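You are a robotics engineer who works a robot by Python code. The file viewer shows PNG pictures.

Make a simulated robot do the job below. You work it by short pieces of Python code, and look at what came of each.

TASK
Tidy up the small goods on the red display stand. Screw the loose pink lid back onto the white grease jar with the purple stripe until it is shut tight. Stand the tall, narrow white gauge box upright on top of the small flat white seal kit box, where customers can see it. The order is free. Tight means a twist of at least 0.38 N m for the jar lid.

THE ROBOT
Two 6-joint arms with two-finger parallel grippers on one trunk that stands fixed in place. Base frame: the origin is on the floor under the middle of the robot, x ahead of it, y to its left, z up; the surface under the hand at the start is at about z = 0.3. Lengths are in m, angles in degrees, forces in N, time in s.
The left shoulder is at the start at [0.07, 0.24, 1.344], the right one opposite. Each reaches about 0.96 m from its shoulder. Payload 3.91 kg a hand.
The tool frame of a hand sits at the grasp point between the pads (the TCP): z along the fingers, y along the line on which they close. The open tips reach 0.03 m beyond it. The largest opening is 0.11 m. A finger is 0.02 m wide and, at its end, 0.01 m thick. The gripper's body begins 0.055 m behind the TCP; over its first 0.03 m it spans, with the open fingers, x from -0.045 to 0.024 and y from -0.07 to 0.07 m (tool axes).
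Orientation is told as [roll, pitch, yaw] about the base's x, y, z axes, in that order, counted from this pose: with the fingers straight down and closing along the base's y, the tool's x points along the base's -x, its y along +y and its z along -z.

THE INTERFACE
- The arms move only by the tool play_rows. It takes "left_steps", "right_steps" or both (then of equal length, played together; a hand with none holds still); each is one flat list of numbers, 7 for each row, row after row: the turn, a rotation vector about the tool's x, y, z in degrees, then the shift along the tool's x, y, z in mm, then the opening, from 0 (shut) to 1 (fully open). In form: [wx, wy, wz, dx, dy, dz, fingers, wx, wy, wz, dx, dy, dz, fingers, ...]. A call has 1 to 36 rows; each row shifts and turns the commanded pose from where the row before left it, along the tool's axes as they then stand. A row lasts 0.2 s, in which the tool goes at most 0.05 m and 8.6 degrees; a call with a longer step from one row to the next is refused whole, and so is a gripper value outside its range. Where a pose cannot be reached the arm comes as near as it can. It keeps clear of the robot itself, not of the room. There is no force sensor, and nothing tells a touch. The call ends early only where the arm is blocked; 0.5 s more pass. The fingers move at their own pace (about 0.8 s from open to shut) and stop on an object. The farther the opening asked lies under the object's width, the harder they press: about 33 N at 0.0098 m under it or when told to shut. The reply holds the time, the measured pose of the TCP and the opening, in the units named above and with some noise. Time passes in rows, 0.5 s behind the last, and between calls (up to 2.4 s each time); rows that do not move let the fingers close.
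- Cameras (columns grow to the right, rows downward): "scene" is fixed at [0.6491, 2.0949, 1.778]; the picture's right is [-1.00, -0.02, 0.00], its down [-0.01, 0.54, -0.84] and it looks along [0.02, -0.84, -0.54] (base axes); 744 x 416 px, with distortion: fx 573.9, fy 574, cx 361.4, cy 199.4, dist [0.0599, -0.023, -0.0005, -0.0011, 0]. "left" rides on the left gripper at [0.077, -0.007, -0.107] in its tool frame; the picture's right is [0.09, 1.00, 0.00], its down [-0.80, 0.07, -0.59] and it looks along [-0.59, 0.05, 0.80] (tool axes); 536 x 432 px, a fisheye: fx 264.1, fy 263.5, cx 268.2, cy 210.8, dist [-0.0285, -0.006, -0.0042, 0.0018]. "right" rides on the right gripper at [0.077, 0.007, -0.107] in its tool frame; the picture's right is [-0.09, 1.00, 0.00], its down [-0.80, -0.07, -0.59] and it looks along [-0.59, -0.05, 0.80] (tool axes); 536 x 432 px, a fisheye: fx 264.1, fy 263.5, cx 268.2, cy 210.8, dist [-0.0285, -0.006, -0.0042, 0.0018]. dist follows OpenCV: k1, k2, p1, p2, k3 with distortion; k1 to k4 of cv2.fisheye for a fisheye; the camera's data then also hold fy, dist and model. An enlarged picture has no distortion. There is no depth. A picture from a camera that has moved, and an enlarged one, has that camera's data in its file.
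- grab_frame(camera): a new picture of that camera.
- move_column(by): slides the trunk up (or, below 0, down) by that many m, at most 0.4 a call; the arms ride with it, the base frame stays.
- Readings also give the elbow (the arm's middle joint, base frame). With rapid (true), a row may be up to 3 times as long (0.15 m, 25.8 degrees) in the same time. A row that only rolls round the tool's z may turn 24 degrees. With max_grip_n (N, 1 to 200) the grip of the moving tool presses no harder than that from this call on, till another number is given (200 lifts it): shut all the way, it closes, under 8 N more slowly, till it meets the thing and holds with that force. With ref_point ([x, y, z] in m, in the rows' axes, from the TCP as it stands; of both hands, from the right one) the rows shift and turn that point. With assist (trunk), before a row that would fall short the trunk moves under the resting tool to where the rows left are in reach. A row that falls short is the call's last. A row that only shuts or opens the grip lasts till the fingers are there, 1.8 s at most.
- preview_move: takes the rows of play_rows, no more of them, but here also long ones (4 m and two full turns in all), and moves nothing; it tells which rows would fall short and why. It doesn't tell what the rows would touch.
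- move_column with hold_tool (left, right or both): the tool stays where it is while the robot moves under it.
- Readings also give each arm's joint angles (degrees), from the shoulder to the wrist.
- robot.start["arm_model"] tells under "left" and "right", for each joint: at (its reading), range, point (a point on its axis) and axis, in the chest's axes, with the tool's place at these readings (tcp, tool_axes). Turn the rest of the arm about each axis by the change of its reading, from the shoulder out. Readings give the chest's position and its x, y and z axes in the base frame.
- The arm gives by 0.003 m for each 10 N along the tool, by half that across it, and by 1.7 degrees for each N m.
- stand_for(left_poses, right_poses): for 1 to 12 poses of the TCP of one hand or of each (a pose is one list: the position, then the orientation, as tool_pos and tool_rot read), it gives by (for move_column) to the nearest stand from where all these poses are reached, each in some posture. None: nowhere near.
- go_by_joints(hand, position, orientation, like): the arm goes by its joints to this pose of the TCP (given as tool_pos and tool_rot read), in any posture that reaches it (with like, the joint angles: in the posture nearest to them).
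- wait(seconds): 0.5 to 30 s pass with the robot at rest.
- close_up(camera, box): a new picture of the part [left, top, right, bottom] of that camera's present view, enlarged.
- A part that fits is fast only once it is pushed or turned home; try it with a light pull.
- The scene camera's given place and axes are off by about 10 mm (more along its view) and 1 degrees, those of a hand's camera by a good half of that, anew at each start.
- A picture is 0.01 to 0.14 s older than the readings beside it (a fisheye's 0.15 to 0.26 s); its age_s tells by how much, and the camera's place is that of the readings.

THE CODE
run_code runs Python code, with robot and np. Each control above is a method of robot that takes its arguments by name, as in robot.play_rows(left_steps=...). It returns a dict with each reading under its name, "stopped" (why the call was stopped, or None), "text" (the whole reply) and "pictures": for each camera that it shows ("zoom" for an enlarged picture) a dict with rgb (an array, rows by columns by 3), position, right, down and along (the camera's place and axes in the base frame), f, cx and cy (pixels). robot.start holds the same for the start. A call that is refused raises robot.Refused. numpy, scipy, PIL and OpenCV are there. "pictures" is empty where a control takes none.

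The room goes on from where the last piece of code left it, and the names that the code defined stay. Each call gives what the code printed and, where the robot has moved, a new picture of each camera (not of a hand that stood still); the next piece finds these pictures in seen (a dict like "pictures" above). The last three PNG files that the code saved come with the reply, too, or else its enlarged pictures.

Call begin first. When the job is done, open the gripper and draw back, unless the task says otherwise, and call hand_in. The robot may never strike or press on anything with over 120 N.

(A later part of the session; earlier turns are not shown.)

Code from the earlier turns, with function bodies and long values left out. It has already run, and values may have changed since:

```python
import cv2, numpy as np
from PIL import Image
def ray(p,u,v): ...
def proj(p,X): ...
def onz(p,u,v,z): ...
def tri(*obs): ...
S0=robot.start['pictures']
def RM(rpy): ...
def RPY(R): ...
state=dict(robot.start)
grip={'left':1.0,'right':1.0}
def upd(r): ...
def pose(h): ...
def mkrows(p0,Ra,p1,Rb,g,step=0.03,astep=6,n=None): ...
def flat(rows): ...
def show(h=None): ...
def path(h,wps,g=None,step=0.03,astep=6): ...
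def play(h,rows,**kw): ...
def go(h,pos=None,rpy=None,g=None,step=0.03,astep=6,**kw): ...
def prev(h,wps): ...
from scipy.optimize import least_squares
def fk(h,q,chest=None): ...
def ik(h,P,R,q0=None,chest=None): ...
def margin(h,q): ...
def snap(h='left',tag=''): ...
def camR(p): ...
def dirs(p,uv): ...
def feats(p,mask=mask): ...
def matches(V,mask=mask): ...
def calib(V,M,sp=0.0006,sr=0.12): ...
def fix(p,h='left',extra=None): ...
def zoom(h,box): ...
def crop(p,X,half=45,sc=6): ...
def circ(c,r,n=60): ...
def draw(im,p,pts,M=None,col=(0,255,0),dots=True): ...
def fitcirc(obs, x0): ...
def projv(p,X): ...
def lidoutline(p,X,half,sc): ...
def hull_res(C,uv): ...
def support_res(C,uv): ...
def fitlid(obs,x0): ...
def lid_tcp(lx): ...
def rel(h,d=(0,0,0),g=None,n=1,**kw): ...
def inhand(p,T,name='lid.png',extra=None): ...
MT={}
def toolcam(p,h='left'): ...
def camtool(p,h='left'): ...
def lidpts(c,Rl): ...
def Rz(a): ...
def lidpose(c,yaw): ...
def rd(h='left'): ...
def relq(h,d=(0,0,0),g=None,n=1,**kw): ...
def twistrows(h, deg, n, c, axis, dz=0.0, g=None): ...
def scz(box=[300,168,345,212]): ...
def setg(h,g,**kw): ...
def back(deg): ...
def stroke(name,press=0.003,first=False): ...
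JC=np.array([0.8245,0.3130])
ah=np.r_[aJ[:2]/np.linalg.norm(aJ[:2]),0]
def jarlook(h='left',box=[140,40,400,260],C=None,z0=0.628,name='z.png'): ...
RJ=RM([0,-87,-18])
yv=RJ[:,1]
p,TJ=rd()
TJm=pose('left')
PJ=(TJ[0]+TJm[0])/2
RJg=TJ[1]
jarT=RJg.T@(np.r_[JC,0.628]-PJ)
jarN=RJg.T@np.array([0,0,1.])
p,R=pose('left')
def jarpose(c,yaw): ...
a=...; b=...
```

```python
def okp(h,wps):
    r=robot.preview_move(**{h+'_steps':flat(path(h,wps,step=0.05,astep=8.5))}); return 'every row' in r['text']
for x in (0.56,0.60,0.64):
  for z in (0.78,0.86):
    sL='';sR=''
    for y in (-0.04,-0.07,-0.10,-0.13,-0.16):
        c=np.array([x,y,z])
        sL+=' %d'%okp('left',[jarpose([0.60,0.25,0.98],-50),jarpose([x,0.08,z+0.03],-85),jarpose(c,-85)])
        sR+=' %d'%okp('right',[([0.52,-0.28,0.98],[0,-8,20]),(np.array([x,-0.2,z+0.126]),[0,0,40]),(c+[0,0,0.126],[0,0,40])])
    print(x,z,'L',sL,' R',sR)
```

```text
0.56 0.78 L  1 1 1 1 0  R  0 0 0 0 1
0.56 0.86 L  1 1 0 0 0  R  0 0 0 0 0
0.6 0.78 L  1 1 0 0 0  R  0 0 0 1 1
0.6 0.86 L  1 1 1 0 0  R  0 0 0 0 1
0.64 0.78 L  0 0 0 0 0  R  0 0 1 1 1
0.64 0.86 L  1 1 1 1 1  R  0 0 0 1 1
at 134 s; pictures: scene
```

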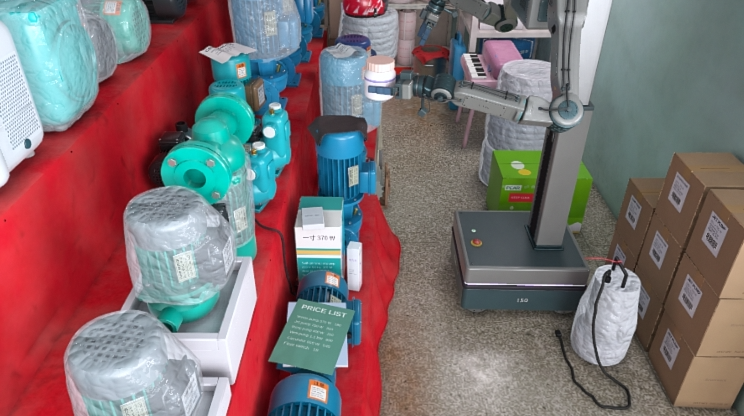

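```python
for x in (0.63,0.66,0.69):
  for z in (0.86,0.89,0.92):
    sL='';sL2='';sR=''
    for y in (-0.08,-0.11,-0.14,-0.17,-0.2):
        c=np.array([x,y,z])
        sL+=' %d'%okp('left',[jarpose([0.62,0.25,1.0],-50),jarpose([x,0.08,z+0.03],-85),jarpose(c,-85)])
        sL2+=' %d'%okp('left',[jarpose([0.62,0.25,1.0],-50),jarpose([x,0.08,z+0.03],-70),jarpose(c,-70)])
        sR+=' %d'%okp('right',[([0.54,-0.28,1.05],[0,-20,20]),(np.array([x,-0.22,z+0.126]),[0,0,40]),(c+[0,0,0.126],[0,0,40])])
    print(x,z,'L85',sL,' L70',sL2,' R',sR, ik('right',[x,-0.14,z+0.126],[0,0,40])[0], ik('left',*jarpose([x,-0.14,z],-80),q0=[0,0,0,90,60,-50,-70])[0])
```

```text
0.63 0.86 L85  1 1 1 1 0  L70  1 0 0 0 0  R  0 1 1 1 1 [  30.   -12.3    0.    81.4  -11.5 -111.6  -38.1] [  28.2  -14.9    0.    39.2   81.7  -68.1 -111.6]
0.63 0.89 L85  1 1 0 0 0  L70  0 0 0 0 0  R  0 0 0 0 0 [  31.3  -12.8    0.    84.1  -12.3 -115.   -38.6] [  25.6  -15.8    0.    48.2   78.   -69.1 -104.7]
0.63 0.92 L85  1 1 0 0 0  L70  0 0 0 0 0  R  0 0 0 0 0 [  31.6  -13.9    0.    87.6  -14.5 -115.   -39.7] [ 24.  -16.6   0.   55.4  75.  -70.2 -98.7]
0.66 0.86 L85  1 1 1 0 0  L70  1 1 0 0 0  R  1 1 1 1 1 [  34.3  -11.3    0.    74.4   -9.9 -109.   -36.8] [  36.7  -14.     0.    24.9   86.4  -67.1 -118.1]
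0.66 0.89 L85  1 1 1 1 1  L70  1 0 0 0 0  R  1 1 1 1 1 [  35.7  -11.6    0.    76.9  -10.3 -112.9  -37.2] [  32.2  -14.8    0.    37.7   81.5  -67.9 -108.8]
0.66 0.92 L85  1 1 1 0 0  L70  1 0 0 0 0  R  0 0 0 0 0 [  36.8  -12.2    0.    79.7  -11.2 -115.   -37.7] [  29.9  -15.6    0.    46.5   78.   -68.9 -101.9]
0.69 0.86 L85  0 0 0 0 0  L70  1 1 1 1 0  R  1 1 1 1 1 [  38.9  -10.4    0.    66.6   -8.5 -105.8  -35.8] [  47.3  -13.6    0.     6.    92.5  -64.8 -127.4]
0.69 0.89 L85  1 1 0 0 0  L70  1 1 1 0 0  R  1 1 1 1 1 [  40.1  -10.7    0.    69.3   -8.8 -109.7  -36.1] [  41.8  -13.9    0.    21.    87.1  -66.8 -116.8]
0.69 0.92 L85  1 1 1 1 0  L70  1 1 0 0 0  R  0 0 0 0 0 [  41.6  -10.9    0.    71.6   -9.  -113.5  -36.3] [  37.   -14.6    0.    34.8   81.9  -67.6 -106.9]
at 134 s; pictures: scene
```

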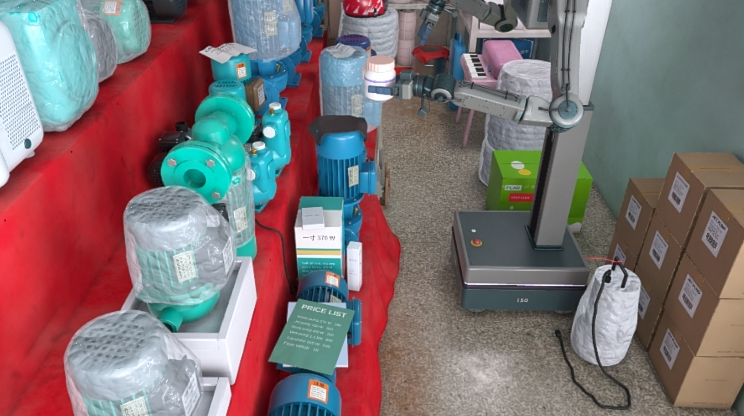

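```python
r=upd(robot.move_column(by=0.043)); print(state['chest position'],state['trunk travel left (down, up)'])
WC=np.array([0.648,-0.12,0.914])
w=[jarpose([0.61,0.25,1.05],-50),jarpose([0.63,0.05,0.98],-85),jarpose(WC+[0,0.03,0.02],-85),jarpose(WC,-85)]
print(okp('right',[([0.54,-0.28,1.09],[0,-20,20]),(WC+[0,-0.1,0.15],[0,0,40]),(WC+[0,0,0.15],[0,0,40]),(WC+[0,0,0.12],[0,0,40])]))
r=prev('left',w)
if 'every row' in r['text']:
    play('left',path('left',w[:3],step=0.02,astep=4)); show('left')
    zs=robot.close_up(camera="scene",box=[300,30,430,150])['pictures']['zoom']
```

```text
[0.0025, 0.0003, 1.4402] [-0.937, 0.003]
False
every row is in reach
left [ 0.6488 -0.0822  0.9766] [4.0, -87.1, -88.8] open 0.0954 J [30.3, -11.0, 0.0, 43.8, 80.9, -76.4, -105.3] elb [0.2914, 0.1652, 1.1006]
at 142 s; pictures: scene, right, left, 455_zoom.png
```

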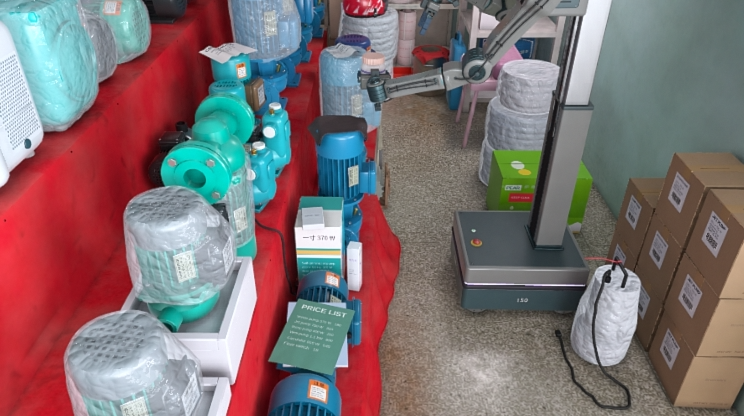

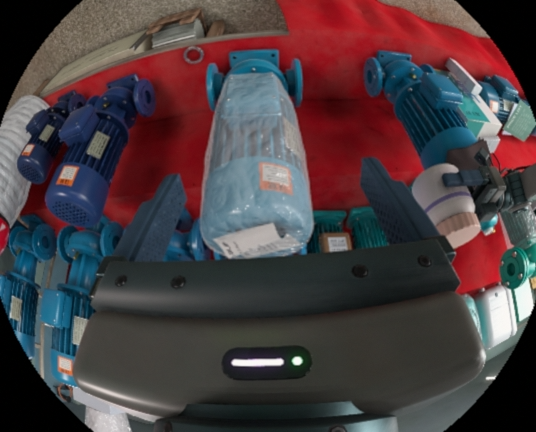

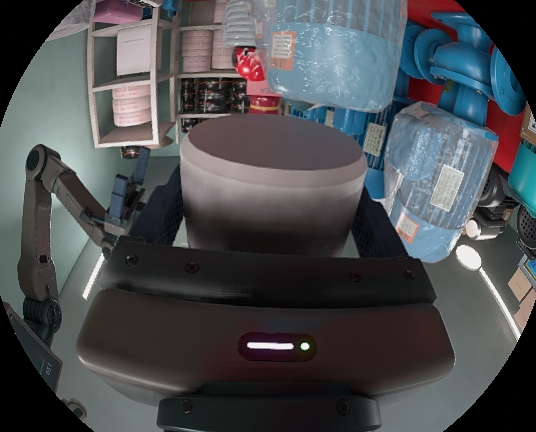

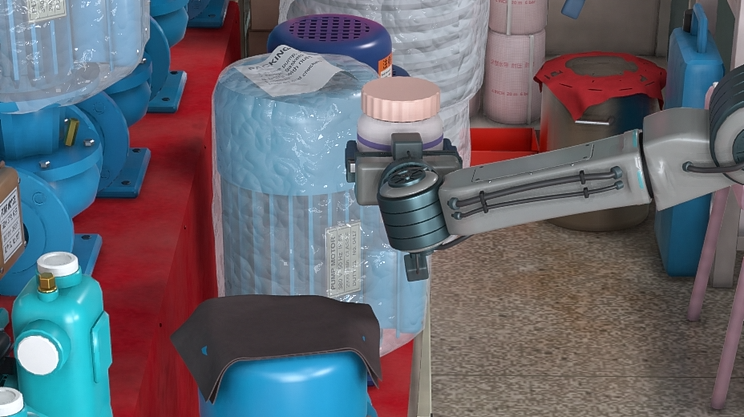

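```python
WC=np.array([0.650,-0.12,0.905])
r=prev('left',[jarpose(WC,-85)])
if 'every row' in r['text']:
    go('left',*jarpose(WC,-85),step=0.01)
for yaw in (5,50,95):
    print(yaw,ik('right',WC+[0,0,0.15],[0,0,yaw]))
    prev('right',[([0.54,-0.30,1.10],[0,-20,yaw/2]),([0.62,-0.22,1.07],[0,-8,yaw]),(WC+[0,0,0.165],[0,-5,yaw]),(WC+[0,0,0.15],[0,0,yaw]),(WC+[0,0,0.126],[0,0,yaw])])
```

```text
every row is in reach
left [ 0.6483 -0.1088  0.9463] [-5.9, -86.8, -79.1] open 0.0954 J [35.0, -12.4, 0.0, 29.9, 83.2, -73.4, -114.1] elb [0.3156, 0.1513, 1.1233]
5 (array([  34.4,  -14.4,    0. ,   78.2,  -13.1, -112.9,   -1.9]), 0.0, array([ 0.311, -0.143,  1.123]))
every row is in reach
50 (array([  34.4,  -14.4,    0. ,   78.2,  -13.1, -112.9,  -46.9]), 0.0, array([ 0.311, -0.143,  1.123]))
every row is in reach
95 (array([  34.4,  -14.4,    0. ,   78.2,  -13.1, -112.9,  -91.9]), 0.0, array([ 0.311, -0.143,  1.123]))
right hand would fall short: row 9, 10, 11, 12 (row 9: joint 5 at its end (1 is at the shoulder); short by 0.019 m and 8.0 degrees; another posture of the arm reaches the last pose; with assist the robot looks for a place from which the rows are in reach)
at 143 s; pictures: scene, left
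```

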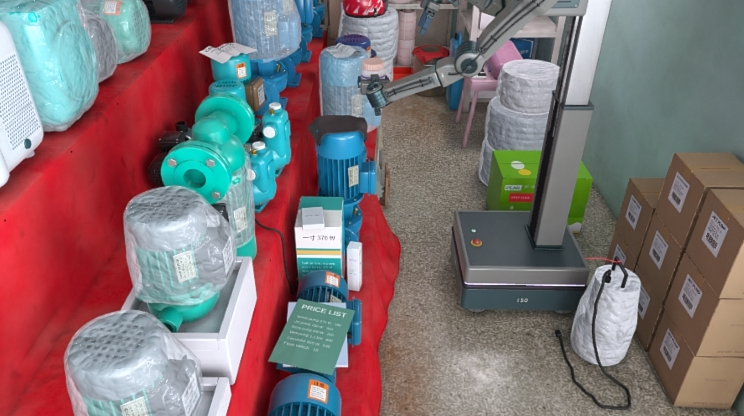

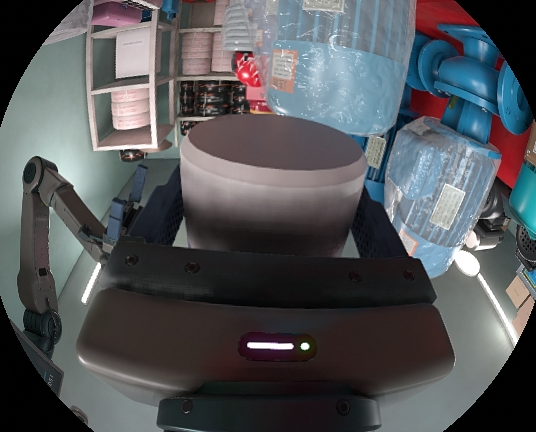

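```python
upd(robot.wait(seconds=0.5)); p,TL=rd('left'); PL=(TL[0]+pose('left')[0])/2
JB=PL+TL[1]@jarT; JN=TL[1]@jarN; print('jar bottom',JB,'normal',JN)
LC=JB+0.1025*JN; print('lid mid',LC)
yaw=50
w=[([0.54,-0.30,1.10],[0,-20,yaw/2]),([0.62,-0.22,1.07],[0,-8,yaw]),(np.r_[LC[:2],1.07],[0,-5,yaw]),(np.r_[LC[:2],1.058],[0,0,yaw])]
r=prev('right',w)
if 'every row' in r['text']:
    play('right',path('right',w[:2],step=0.025,astep=5)); play('right',path('right',w[2:],step=0.015,astep=3)); show('right')
    zs=robot.close_up(camera="scene",box=[335,20,415,100])['pictures']['zoom']
```

```text
tool [ 0.6481 -0.1088  0.9463] [-5.9, -87.0, -79.0] cam [ 0.648  -0.1065  0.9461] [ -5.47 -86.83 -79.42] open 0.0954
jar bottom [ 0.6487 -0.1174  0.905 ] normal [ 0.0027 -0.0047  1.    ]
lid mid [ 0.649  -0.1178  1.0075]
every row is in reach
right [ 0.6476 -0.1193  1.0571] [0.0, 0.3, 49.8] open 0.1099 J [33.9, -14.5, 0.0, 80.0, -13.3, -114.2, -47.3] elb [0.307, -0.1397, 1.1206]
at 151 s; pictures: scene, right, 468_zoom.png
```

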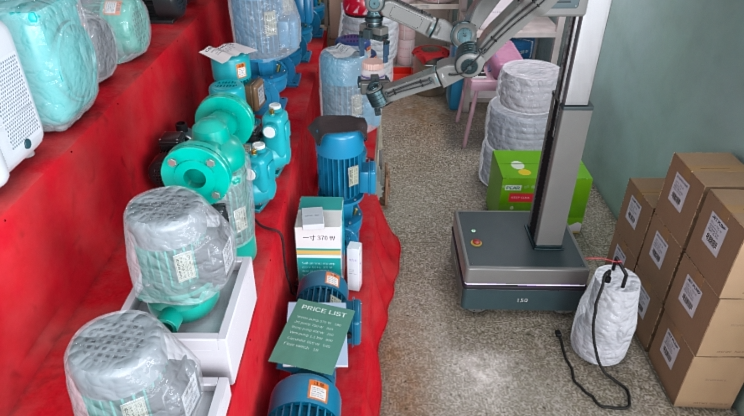

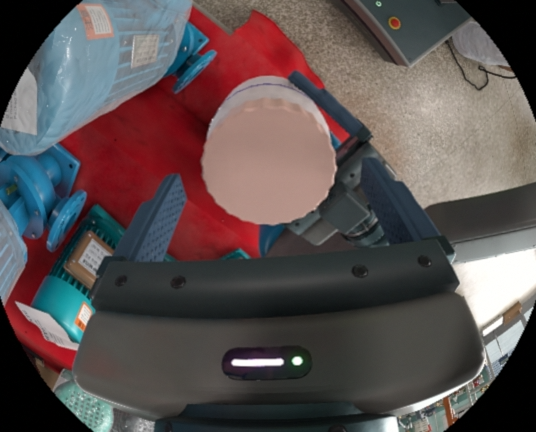

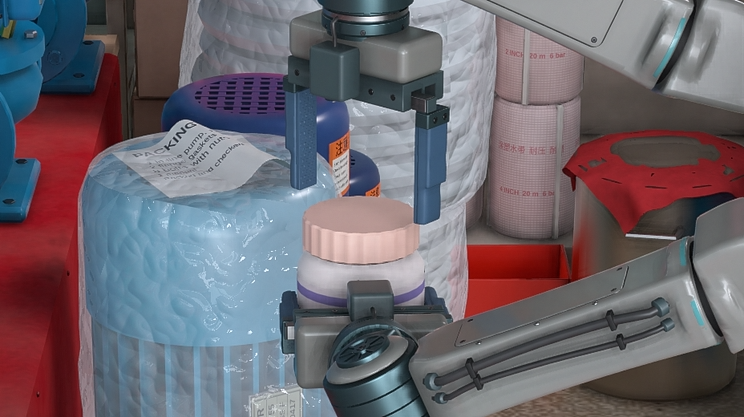

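```python
pr=S0['right']; Tr=(np.array(robot.start['right_tool_pos']),RM(robot.start['right_tool_rot']))
MT['right']=(np.array([0.077,0.007,-0.107]),np.diag([1,-1,1.])@MT['left'][1]@np.diag([-1,1,1.]))
print(MT['right'][1],Tr[1].T@camR(pr),Tr[1].T@(pr['position']-Tr[0]))
def roll(h,deg,step=8,dz=0.0,g=None):
    n=int(np.ceil(abs(deg)/step)); g=grip[h] if g is None else g
    return [[0,0,deg/n,0,0,dz*1000/n,g] for _ in range(n)]   # +deg about tool z (down) = clockwise from above
def lidview():
    zr=robot.close_up(camera='right',box=[185,70,355,240])['pictures']['zoom']; zt=toolcam(zr,'right')
    f=cv2.GaussianBlur(np.array(zt['rgb']).astype(float),(0,0),0.8)
    m=((f[...,0]-f[...,2]>18)&(f[...,1]>0.62*f[...,0])&(f[...,0]-f[...,1]>16)&(f[...,0]>110)).astype(np.uint8)
    m=cv2.morphologyEx(m,cv2.MORPH_OPEN,np.ones((9,9))); n,lab=cv2.connectedComponents(m); m=(lab==lab[290,268]).astype(np.uint8)
    c=max(cv2.findContours(m,cv2.RETR_EXTERNAL,cv2.CHAIN_APPROX_NONE)[0],key=len)[::8,0].astype(float)
    Rd=np.diag([1,-1,-1.])
    s=least_squares(lambda x:support_res(projv(zt,lidpts(x,Rd)),c),[0,0,0.06],x_scale=0.001,loss='soft_l1',f_scale=1.5)
    im=np.array(zt['rgb']).astype(np.uint8).copy(); draw(im,zt,lidpts(s.x,Rd)[::3])
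    print('lid bottom in tool',(s.x*1000).round(1),'res',np.median(np.abs(s.fun)).round(2),state['right_tool_pos'],state['right_tool_rot']); return s.x,im
res=[];ims=[]
for d in (0,90,-90,-90):
    if d:
        rows=roll('right',d); r=robot.preview_move(right_steps=flat(rows))
        if 'every row' not in r['text']: print(r['text']); break
        play('right',rows); upd(robot.wait(seconds=0.5))
    x,im=lidview(); res.append((x,pose('right'))); ims.append(im)
Image.fromarray(np.hstack(ims)).save('lid.png')
```

```text
[[-0.088  -0.8009 -0.5923]
 [ 0.9961 -0.0705 -0.0526]
 [ 0.0004 -0.5946  0.804 ]] [[-0.088  -0.8015 -0.5915]
 [ 0.9961 -0.0701 -0.0533]
 [ 0.0013 -0.5938  0.8046]] [ 0.0781  0.0079 -0.1068]
lid bottom in tool [-0.5  0.6 59.1] res 1.33 [0.6476, -0.1193, 1.0571] [0.0, 0.3, 49.8]
lid bottom in tool [ 0.5  4.3 59.1] res 1.38 [0.6481, -0.1198, 1.0576] [-0.3, 0.1, -40.3]
lid bottom in tool [-2.2  1.2 58.7] res 1.3 [0.6492, -0.1168, 1.0585] [0.1, 0.2, 50.0]
lid bottom in tool [ 1.3 -0.9 58.6] res 1.51 [0.6475, -0.1179, 1.0583] [0.6, -0.1, 139.9]
at 161 s; pictures: scene, right
```

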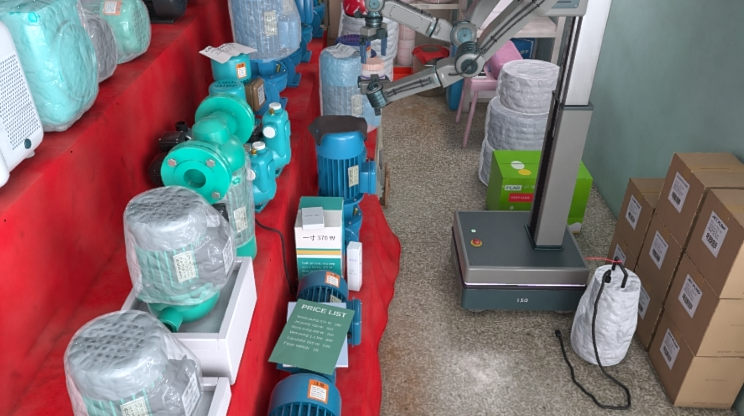

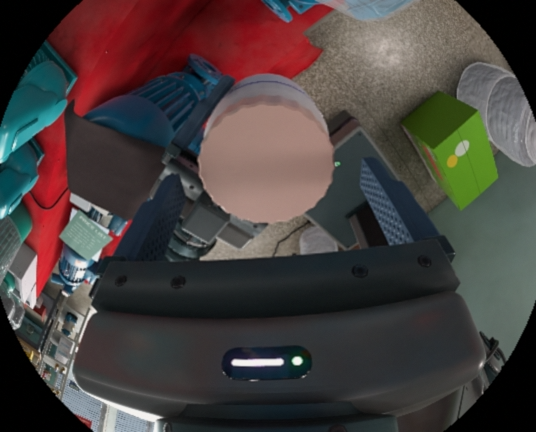

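```python
relq('right',(0.002,0.0015,0),n=1)
relq('right',(0,0,-0.0265),n=6); upd(robot.wait(seconds=0.5)); show()
def yawL():
    R=pose('left')[1]; return np.degrees(np.arctan2(R[1,2],R[0,2]))
def yawLc():
    R=camtool(robot.grab_frame(camera='left')['pictures']['left'],'left')[1]; return np.degrees(np.arctan2(R[1,2],R[0,2]))
def yawRc():
    R=camtool(robot.grab_frame(camera='right')['pictures']['right'],'right')[1]; return RPY(R)[2]
print(yawL(),yawLc(),yawRc())
a=np.array(robot.close_up(camera="scene",box=[345,35,405,100])['pictures']['zoom']['rgb'])
setg('right',0.0,max_grip_n=12); upd(robot.wait(seconds=1.0)); show()
print(yawL(),yawLc(),yawRc())
b=np.array(robot.close_up(camera="scene",box=[345,35,405,100])['pictures']['zoom']['rgb'])
Image.fromarray(np.hstack([a,b])).save('sc.png')
```

```text
left [ 0.6485 -0.1068  0.9457] [-6.1, -87.0, -78.8] open 0.0954 J [34.7, -12.5, 0.0, 30.5, 82.9, -73.4, -113.8] elb [0.3135, 0.1527, 1.1203]
right [ 0.65   -0.1173  1.0319] [0.6, -0.1, 139.9] open 0.1099 J [33.0, -14.2, 0.0, 77.1, -13.0, -110.6, -136.7] elb [0.3017, -0.1396, 1.1156]
-84.90830806686478 -84.9055005330172 139.78732512230823
left [ 0.6482 -0.1067  0.9456] [-6.0, -87.0, -79.0] open 0.0954 J [34.7, -12.5, 0.0, 30.5, 83.0, -73.4, -113.9] elb [0.3138, 0.1516, 1.1223]
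right [ 0.65   -0.1175  1.0321] [0.5, 0.0, 139.8] open 0.0868 J [33.0, -14.1, 0.0, 77.1, -13.0, -110.6, -136.6] elb [0.3042, -0.141, 1.1148]
-85.00817388742776 -84.946731237386 139.72529214909386
at 167 s; pictures: scene, right, sc.png
```

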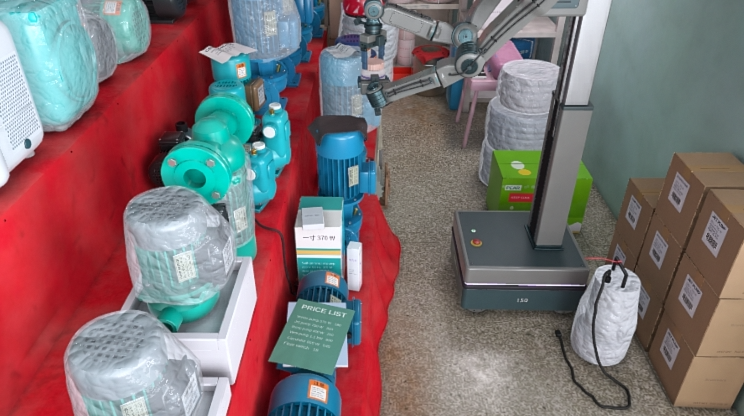

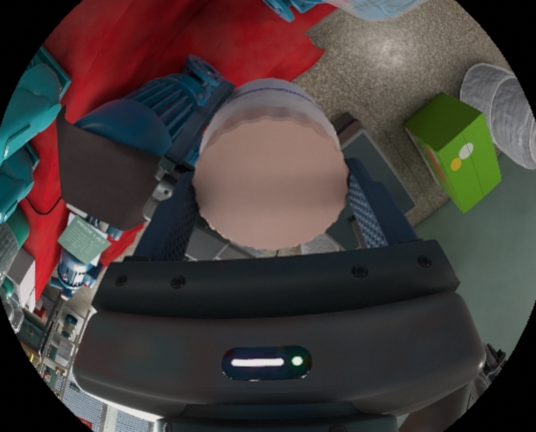

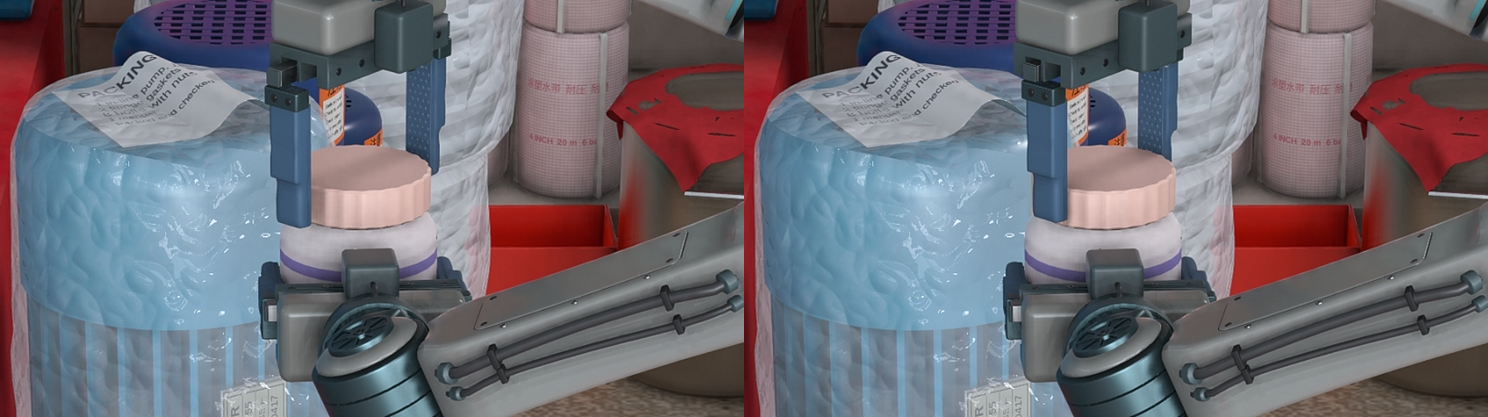

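```python
cmdR=139.85; L0=-84.93; log=[]
def rzoom(): return np.array(robot.close_up(camera='right',box=[180,65,360,255])['pictures']['zoom']['rgb'])
def lzoom(): return np.array(robot.close_up(camera='left',box=[165,100,380,265])['pictures']['zoom']['rgb'])
def meas():
    upd(robot.wait(seconds=0.5))
    yr=(state['right_tool_rot'][2],yawRc()); yl=(yawL(),yawLc())
    dr=[(y-cmdR+180)%360-180 for y in yr]; dl=[L0-y for y in yl]
    print('cmd %.1f lagR %.2f %.2f  giveL %.2f %.2f  zR %.4f zL %.4f open %.4f %.4f'%(cmdR,*dr,*dl,state['right_tool_pos'][2],state['left_tool_pos'][2],state['right_opening'],state['left_opening']),state['right_joint angles'][6],state['left_joint angles'][4:])
    log.append((cmdR,np.mean(dr),np.mean(dl))); return np.mean(dr),np.mean(dl)
def turn(d,step=4):
    global cmdR
    r=play('right',roll('right',d,step=step,dz=d*0.003/360)); cmdR-=d
    return r
R_im=[rzoom()]; L_im=[lzoom()]
for k in range(12):
    r=turn(10); dr,dl=meas()
    if r['stopped'] or dr>0.55 or dl>0.45: break
R_im.append(rzoom()); L_im.append(lzoom())
Image.fromarray(np.vstack([np.hstack(R_im),np.hstack(L_im)])).save('tw.png')
```

```text
cmd 129.8 lagR 0.25 0.18  giveL 0.18 0.10  zR 1.0322 zL 0.9458 open 0.0868 0.0954 -126.9 [83.0, -73.5, -113.9]
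cmd 119.8 lagR 0.05 0.19  giveL 0.18 0.13  zR 1.0321 zL 0.9459 open 0.0868 0.0954 -116.8 [83.0, -73.5, -113.9]
cmd 109.8 lagR 0.05 0.18  giveL 0.08 0.12  zR 1.0321 zL 0.9459 open 0.0868 0.0954 -106.7 [83.0, -73.5, -113.9]
cmd 99.8 lagR 0.05 0.15  giveL 0.08 0.10  zR 1.0318 zL 0.9458 open 0.0868 0.0954 -96.7 [83.1, -73.5, -114.0]
cmd 89.8 lagR 0.55 0.43  giveL 0.07 0.14  zR 1.0314 zL 0.9458 open 0.0868 0.0954 -87.0 [83.0, -73.6, -114.1]
cmd 79.8 lagR 0.15 0.11  giveL 0.08 0.10  zR 1.0316 zL 0.9458 open 0.0868 0.0954 -76.7 [83.0, -73.5, -114.0]
cmd 69.8 lagR 0.25 0.16  giveL 0.18 0.07  zR 1.0316 zL 0.9459 open 0.0868 0.0954 -66.7 [83.2, -73.5, -114.1]
cmd 59.8 lagR 0.55 0.46  giveL 0.18 0.30  zR 1.0316 zL 0.9460 open 0.0868 0.0954 -57.0 [83.1, -73.7, -114.1]
cmd 49.8 lagR 1.05 0.99  giveL 0.58 0.77  zR 1.0315 zL 0.9458 open 0.0868 0.0954 -47.7 [83.5, -74.1, -114.8]
at 182 s; pictures: scene, right, tw.png
```

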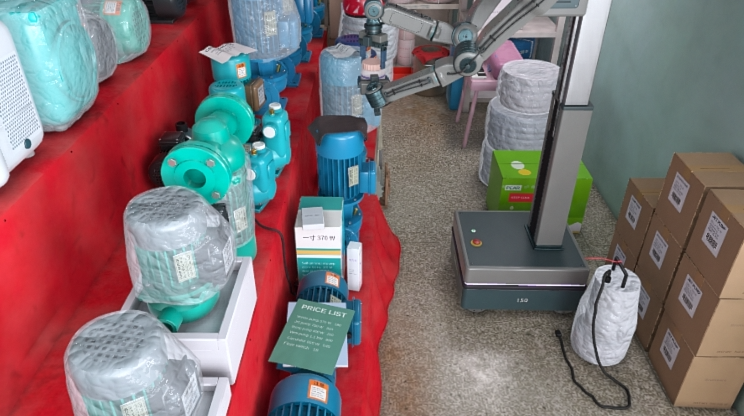

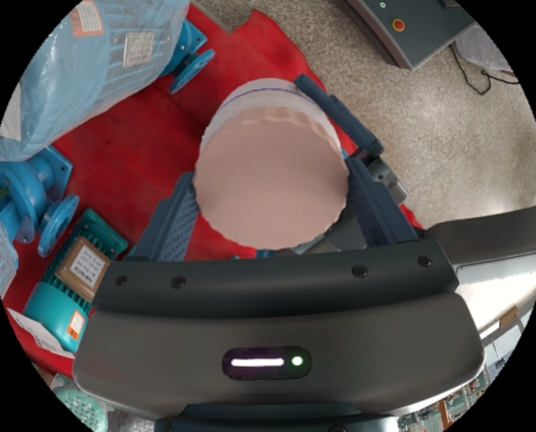

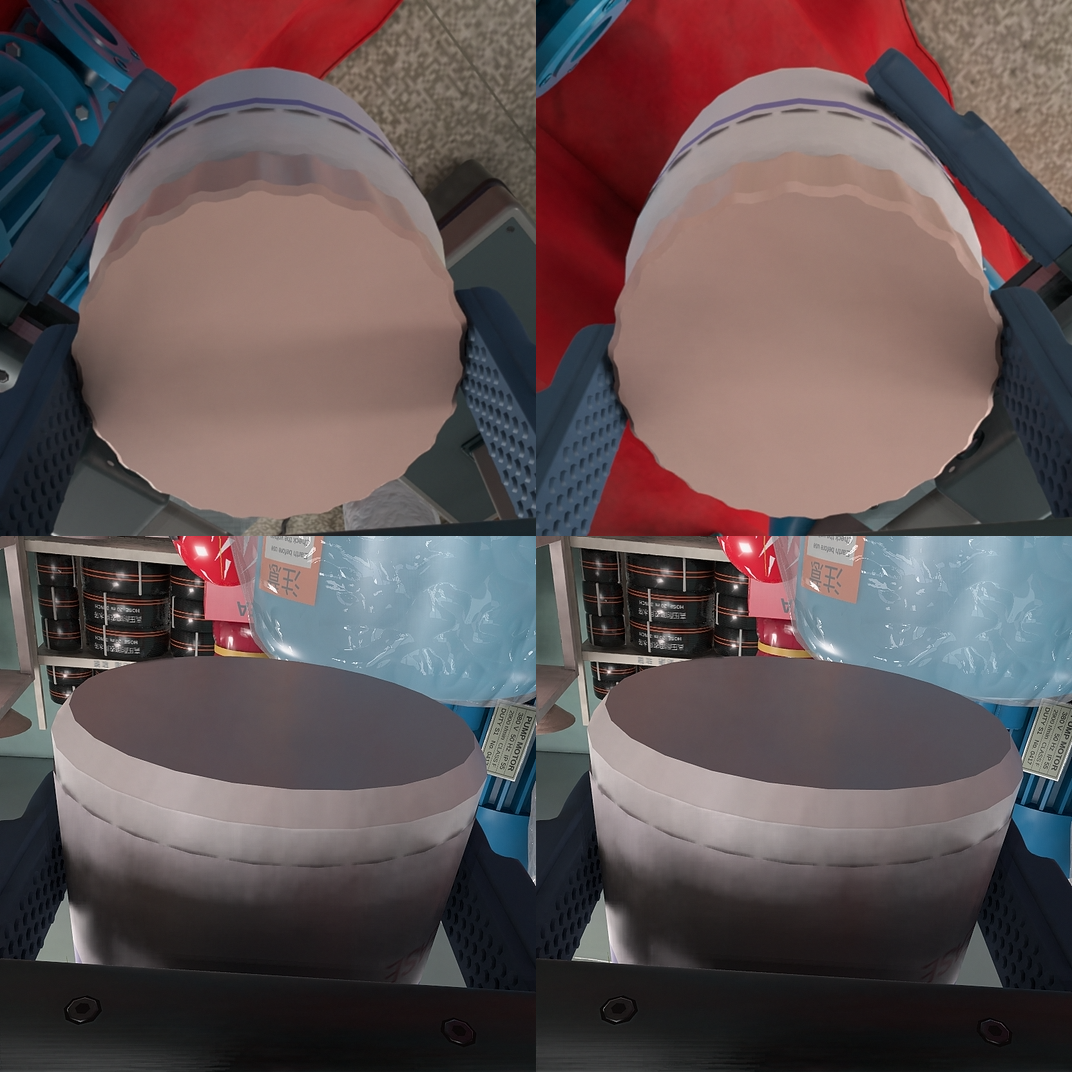

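```python
R_im=[rzoom()]; L_im=[lzoom()]
for k in range(3):
    r=turn(3,step=1.5); dr,dl=meas()
    if r['stopped'] or (dr>1.35 and dl>1.0) or dr>1.6: break
R_im.append(rzoom()); L_im.append(lzoom())
Image.fromarray(np.vstack([np.hstack(R_im),np.hstack(L_im)])).save('tw.png')
```

```text
cmd 46.8 lagR 1.15 0.98  giveL 0.88 0.80  zR 1.0307 zL 0.9465 open 0.0869 0.0954 -44.6 [83.1, -74.2, -114.3]
cmd 43.8 lagR 0.85 0.85  giveL 0.18 0.15  zR 1.0313 zL 0.9464 open 0.0868 0.0954 -41.5 [82.9, -73.6, -113.6]
cmd 40.8 lagR 0.65 0.60  giveL -0.11 -0.21  zR 1.0314 zL 0.9461 open 0.0864 0.0954 -38.2 [82.8, -73.3, -113.1]
at 186 s; pictures: scene, right, left, tw.png
```

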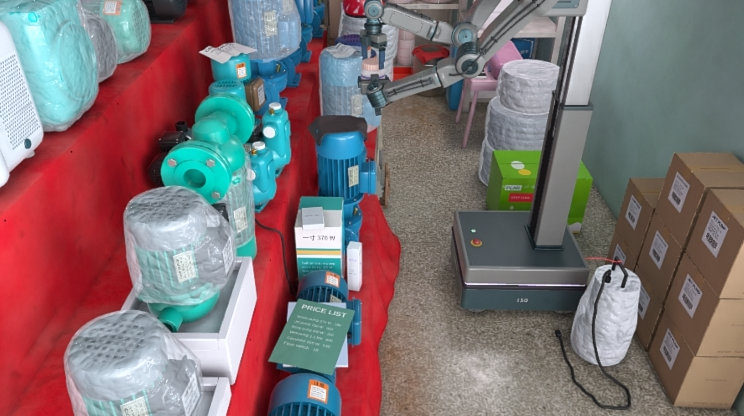

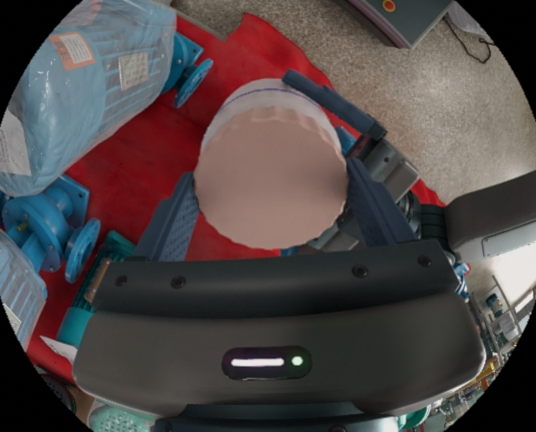

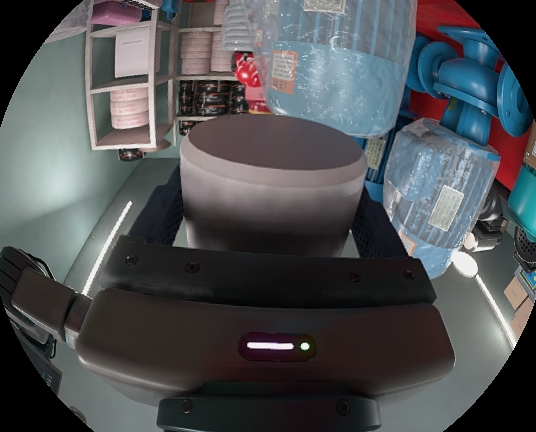

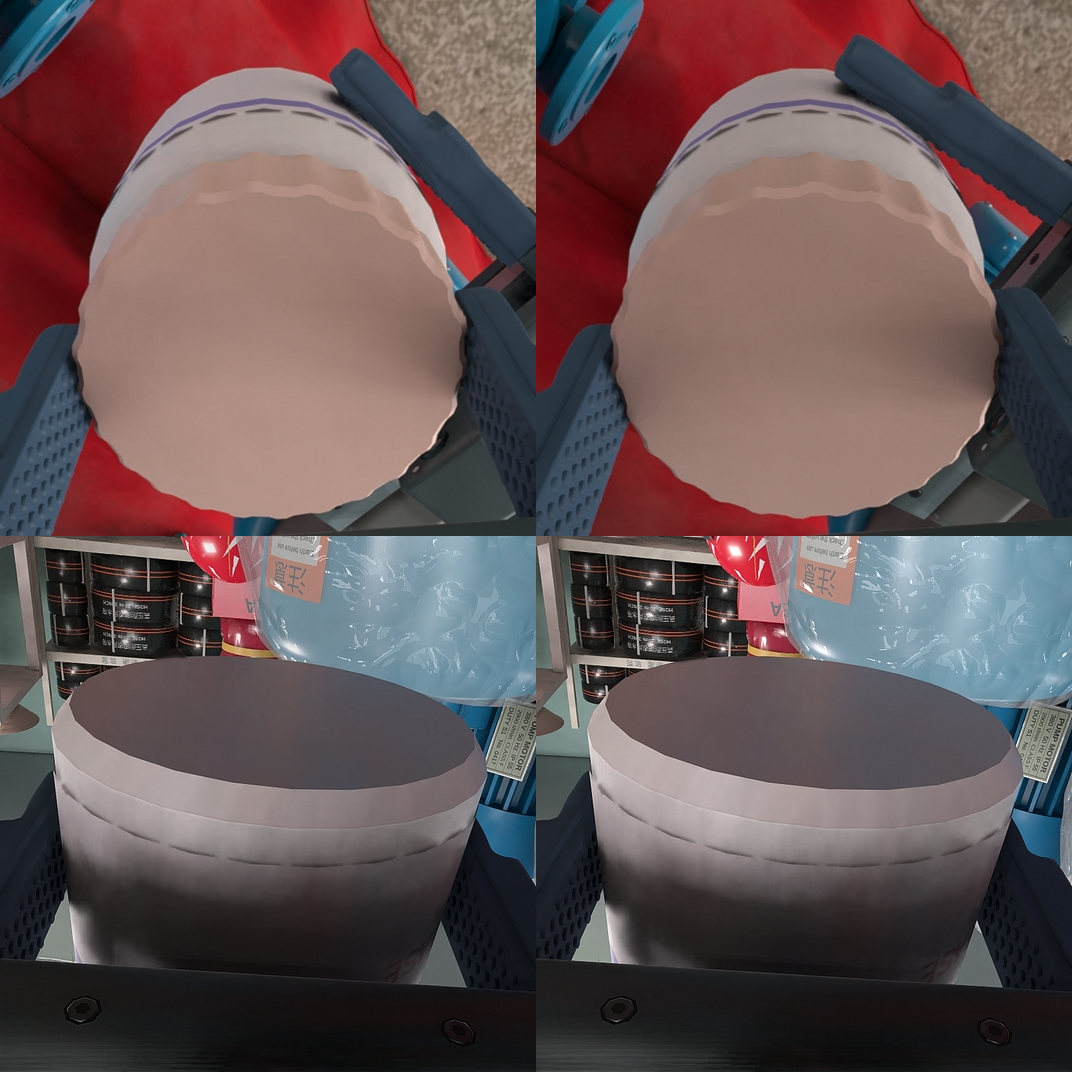

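```python
setg('right',1.0); meas()
turn(-20); meas()
setg('right',0.0,max_grip_n=22); upd(robot.wait(seconds=0.7)); b0=meas()
R_im=[rzoom()]; L_im=[lzoom()]
for k in range(8):
    r=turn(1.5,step=0.75); dr,dl=meas()
    if r['stopped'] or dr>1.45: break
R_im.append(rzoom()); L_im.append(lzoom())
Image.fromarray(np.vstack([np.hstack(R_im),np.hstack(L_im)])).save('tw.png')
```

```text
cmd 40.8 lagR 0.05 0.01  giveL -0.12 -0.09  zR 1.0317 zL 0.9456 open 0.1100 0.0954 -37.7 [83.4, -73.5, -113.9]
cmd 60.8 lagR 0.05 -0.04  giveL -0.12 -0.08  zR 1.0320 zL 0.9455 open 0.1100 0.0954 -57.7 [83.4, -73.5, -113.9]
cmd 60.8 lagR -0.05 -0.08  giveL -0.02 -0.09  zR 1.0316 zL 0.9463 open 0.0848 0.0954 -57.6 [83.3, -73.5, -113.8]
cmd 59.3 lagR 0.85 0.79  giveL 0.58 0.55  zR 1.0314 zL 0.9464 open 0.0848 0.0954 -56.9 [83.2, -74.0, -114.0]
cmd 57.8 lagR 0.95 1.05  giveL 0.69 0.84  zR 1.0315 zL 0.9466 open 0.0848 0.0954 -55.5 [83.1, -74.1, -113.9]
cmd 56.3 lagR 0.85 0.81  giveL 0.89 0.80  zR 1.0316 zL 0.9467 open 0.0848 0.0954 -54.0 [83.1, -74.1, -114.0]
cmd 54.8 lagR 1.25 1.04  giveL 0.79 0.86  zR 1.0315 zL 0.9466 open 0.0848 0.0954 -52.7 [83.1, -74.2, -113.9]
cmd 53.3 lagR 1.15 1.24  giveL 0.99 0.99  zR 1.0314 zL 0.9465 open 0.0848 0.0954 -51.4 [83.2, -74.3, -114.3]
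cmd 51.8 lagR 1.45 1.43  giveL 0.99 0.88  zR 1.0315 zL 0.9466 open 0.0848 0.0954 -50.0 [83.1, -74.3, -114.1]
cmd 50.3 lagR 1.15 1.18  giveL 0.99 1.11  zR 1.0315 zL 0.9467 open 0.0848 0.0954 -48.2 [83.2, -74.4, -114.4]
cmd 48.8 lagR 1.15 1.03  giveL 0.99 1.08  zR 1.0314 zL 0.9466 open 0.0848 0.0954 -46.6 [83.1, -74.3, -114.3]
at 203 s; pictures: scene, right, tw.png
```

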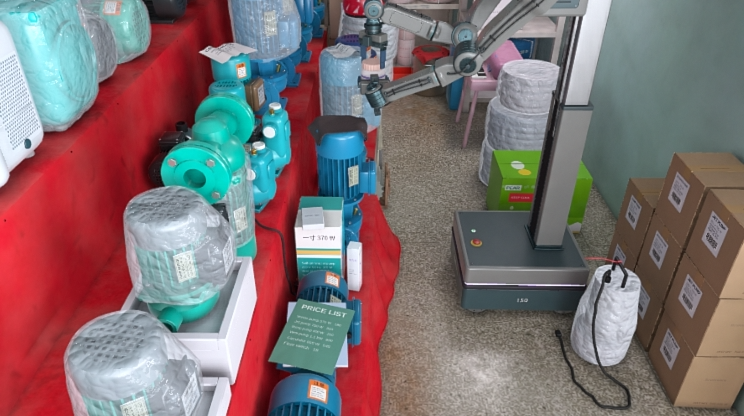

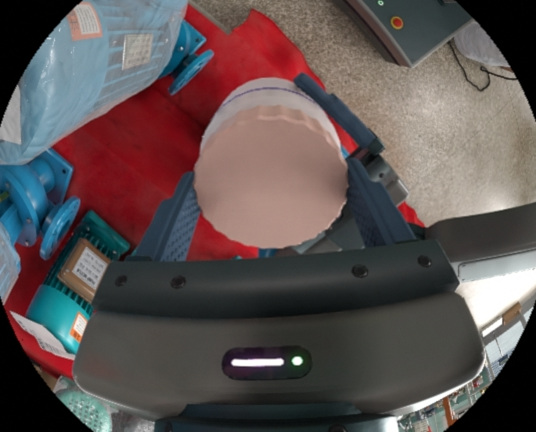

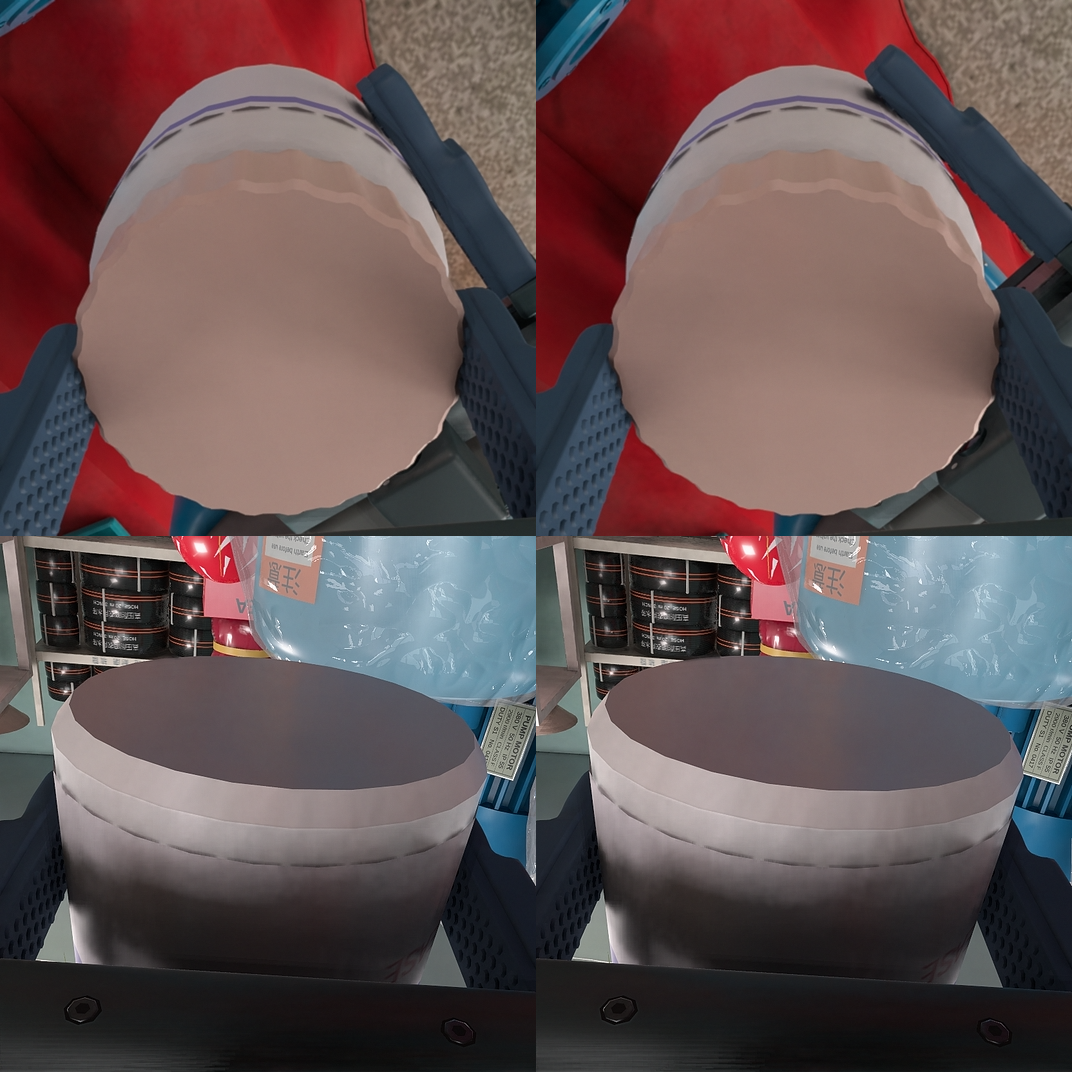

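```python
setg('right',1.0); meas()
a=np.array(robot.close_up(camera="scene",box=[345,35,405,100])['pictures']['zoom']['rgb']); Image.fromarray(a).save('sc.png')
p,R=pose('right')
w=[(p+[0,0,0.025],None),(p+[0,-0.005,0.04],[0,-6,49]),([0.62,-0.22,1.075],[0,-10,45]),([0.54,-0.30,1.10],[0,-22,22]),([0.44,-0.36,1.10],[0,-22,0])]
r=prev('right',w)
if 'every row' in r['text']:
    play('right',path('right',w[:2],step=0.01,astep=3)); play('right',path('right',w[2:],step=0.025,astep=5)); show()
```

```text
cmd 48.8 lagR 0.05 0.12  giveL -0.02 0.07  zR 1.0319 zL 0.9462 open 0.1095 0.0954 -45.7 [83.3, -73.4, -114.2]
every row is in reach
left [ 0.6497 -0.1078  0.9461] [-7.1, -87.1, -77.9] open 0.0954 J [35.1, -12.4, 0.0, 29.6, 83.4, -73.4, -114.4] elb [0.315, 0.1535, 1.1245]
right [ 0.439  -0.3595  1.1001] [0.1, -22.1, 0.2] open 0.1095 J [-3.3, 39.7, 0.0, 131.6, 35.7, -97.8, 25.0] elb [0.0703, -0.5024, 1.1228]
at 211 s; pictures: scene, right, left, sc.png
```

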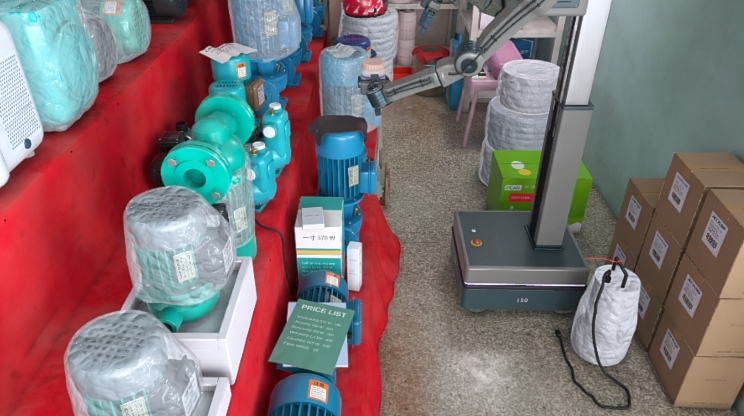

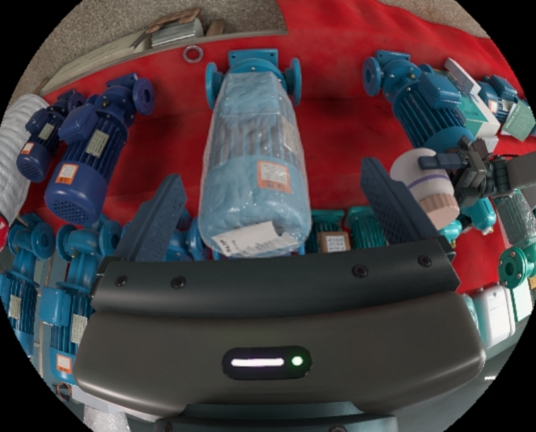

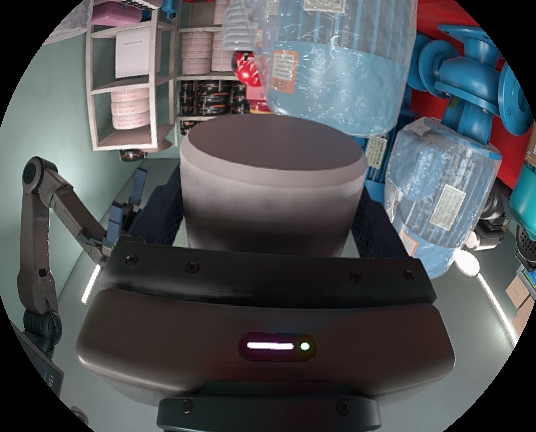

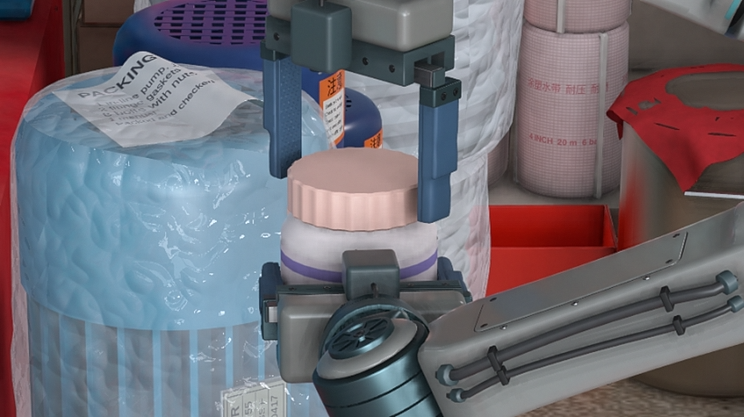

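```python
w=[jarpose([0.648,-0.09,0.935],-85),jarpose([0.63,0.05,0.98],-85),jarpose([0.61,0.25,1.05],-50),jarpose([0.625,0.35,1.12],-10)]
r=prev('left',w)
if 'every row' in r['text']:
    play('left',path('left',w,step=0.02,astep=4)); show('left')
    upd(robot.move_column(by=-0.22)); upd(robot.move_column(by=-0.22)); show(); print(state['chest position'])
```

```text
every row is in reach
left [0.6159 0.354  1.1614] [-6.7, -87.2, -3.2] open 0.0954 J [-1.5, 29.4, 0.0, 111.4, 28.2, -19.8, 2.9] elb [0.082, 0.4408, 1.0817]
left [0.6133 0.3527 0.7208] [-6.5, -87.0, -3.5] open 0.0954 J [-1.6, 29.2, 0.0, 111.0, 28.8, -19.5, 2.0] elb [0.0789, 0.4405, 0.6479]
right [ 0.4397 -0.3589  0.6632] [0.1, -22.2, 0.3] open 0.1095 J [-3.5, 39.2, 0.0, 131.1, 35.2, -97.4, 24.4] elb [0.068, -0.501, 0.6846]
[0.0031, -0.0002, 1.0051]
at 225 s; pictures: scene, right, left
```

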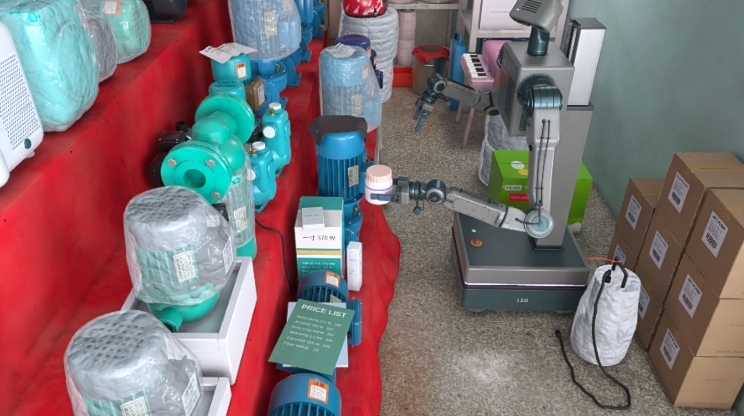

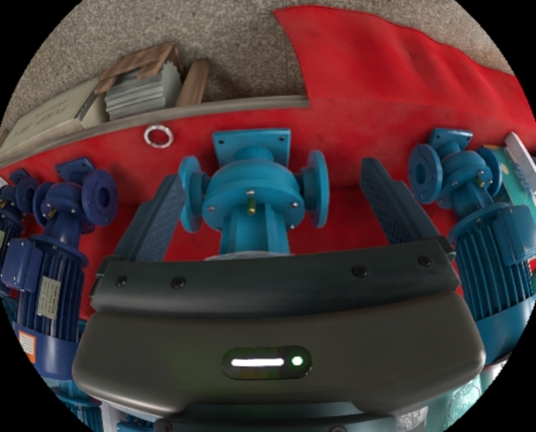

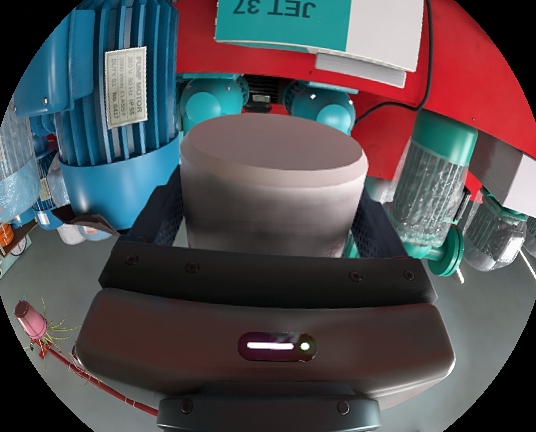

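```python
JF=np.array([0.8245,0.3120])
w=[jarpose([0.72,0.325,0.665],-5),jarpose([*JF,0.660],-4),jarpose([*JF,0.645],-4)]
for P,R in w: print(ik('left',P,R))
r=prev('left',w)
if 'every row' in r['text']:
    play('left',path('left',w,step=0.012,astep=2)); upd(robot.wait(seconds=0.5)); p,T=rd()
    P=(T[0]+pose('left')[0])/2; jb=P+T[1]@jarT; print('jar bottom',jb,T[1]@jarN)
    relq('left',np.r_[JF,0.634]-jb,n=4); upd(robot.wait(seconds=0.5)); p,T=rd()
    P=(T[0]+pose('left')[0])/2; jb=P+T[1]@jarT; print('jar bottom',jb,T[1]@jarN)
    zs=robot.close_up(camera="scene",box=[290,160,400,235])
```

```text
(array([ 12.2,  15.4,   0. ,  95.8,  25.2, -20.8,  -8.6]), 0.0, array([0.172, 0.347, 0.624]))
(array([ 26.8,   9.7,   0. ,  75. ,  32.6, -16.2, -22.9]), 0.0, array([0.27 , 0.307, 0.655]))
(array([ 26.5,   9.5,   0. ,  73.1,  36.7, -14.4, -27.4]), 0.0, array([0.268, 0.305, 0.653]))
every row is in reach
 tool [0.8157 0.3119 0.6854] [-2.3, -87.1, -1.3] cam [0.8165 0.3122 0.6857] [ -2.74 -87.17  -1.01] open 0.0954
jar bottom [0.826  0.3113 0.6444] [-0.0007 -0.0006  1.    ]
 tool [0.8151 0.314  0.6752] [-2.6, -87.0, -1.1] cam [0.8146 0.3137 0.6755] [ -1.52 -87.15  -2.33] open 0.0954
jar bottom [0.8248 0.3131 0.6342] [-0.0004 -0.0017  1.    ]
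at 232 s; pictures: scene, left, 625_zoom.png
```

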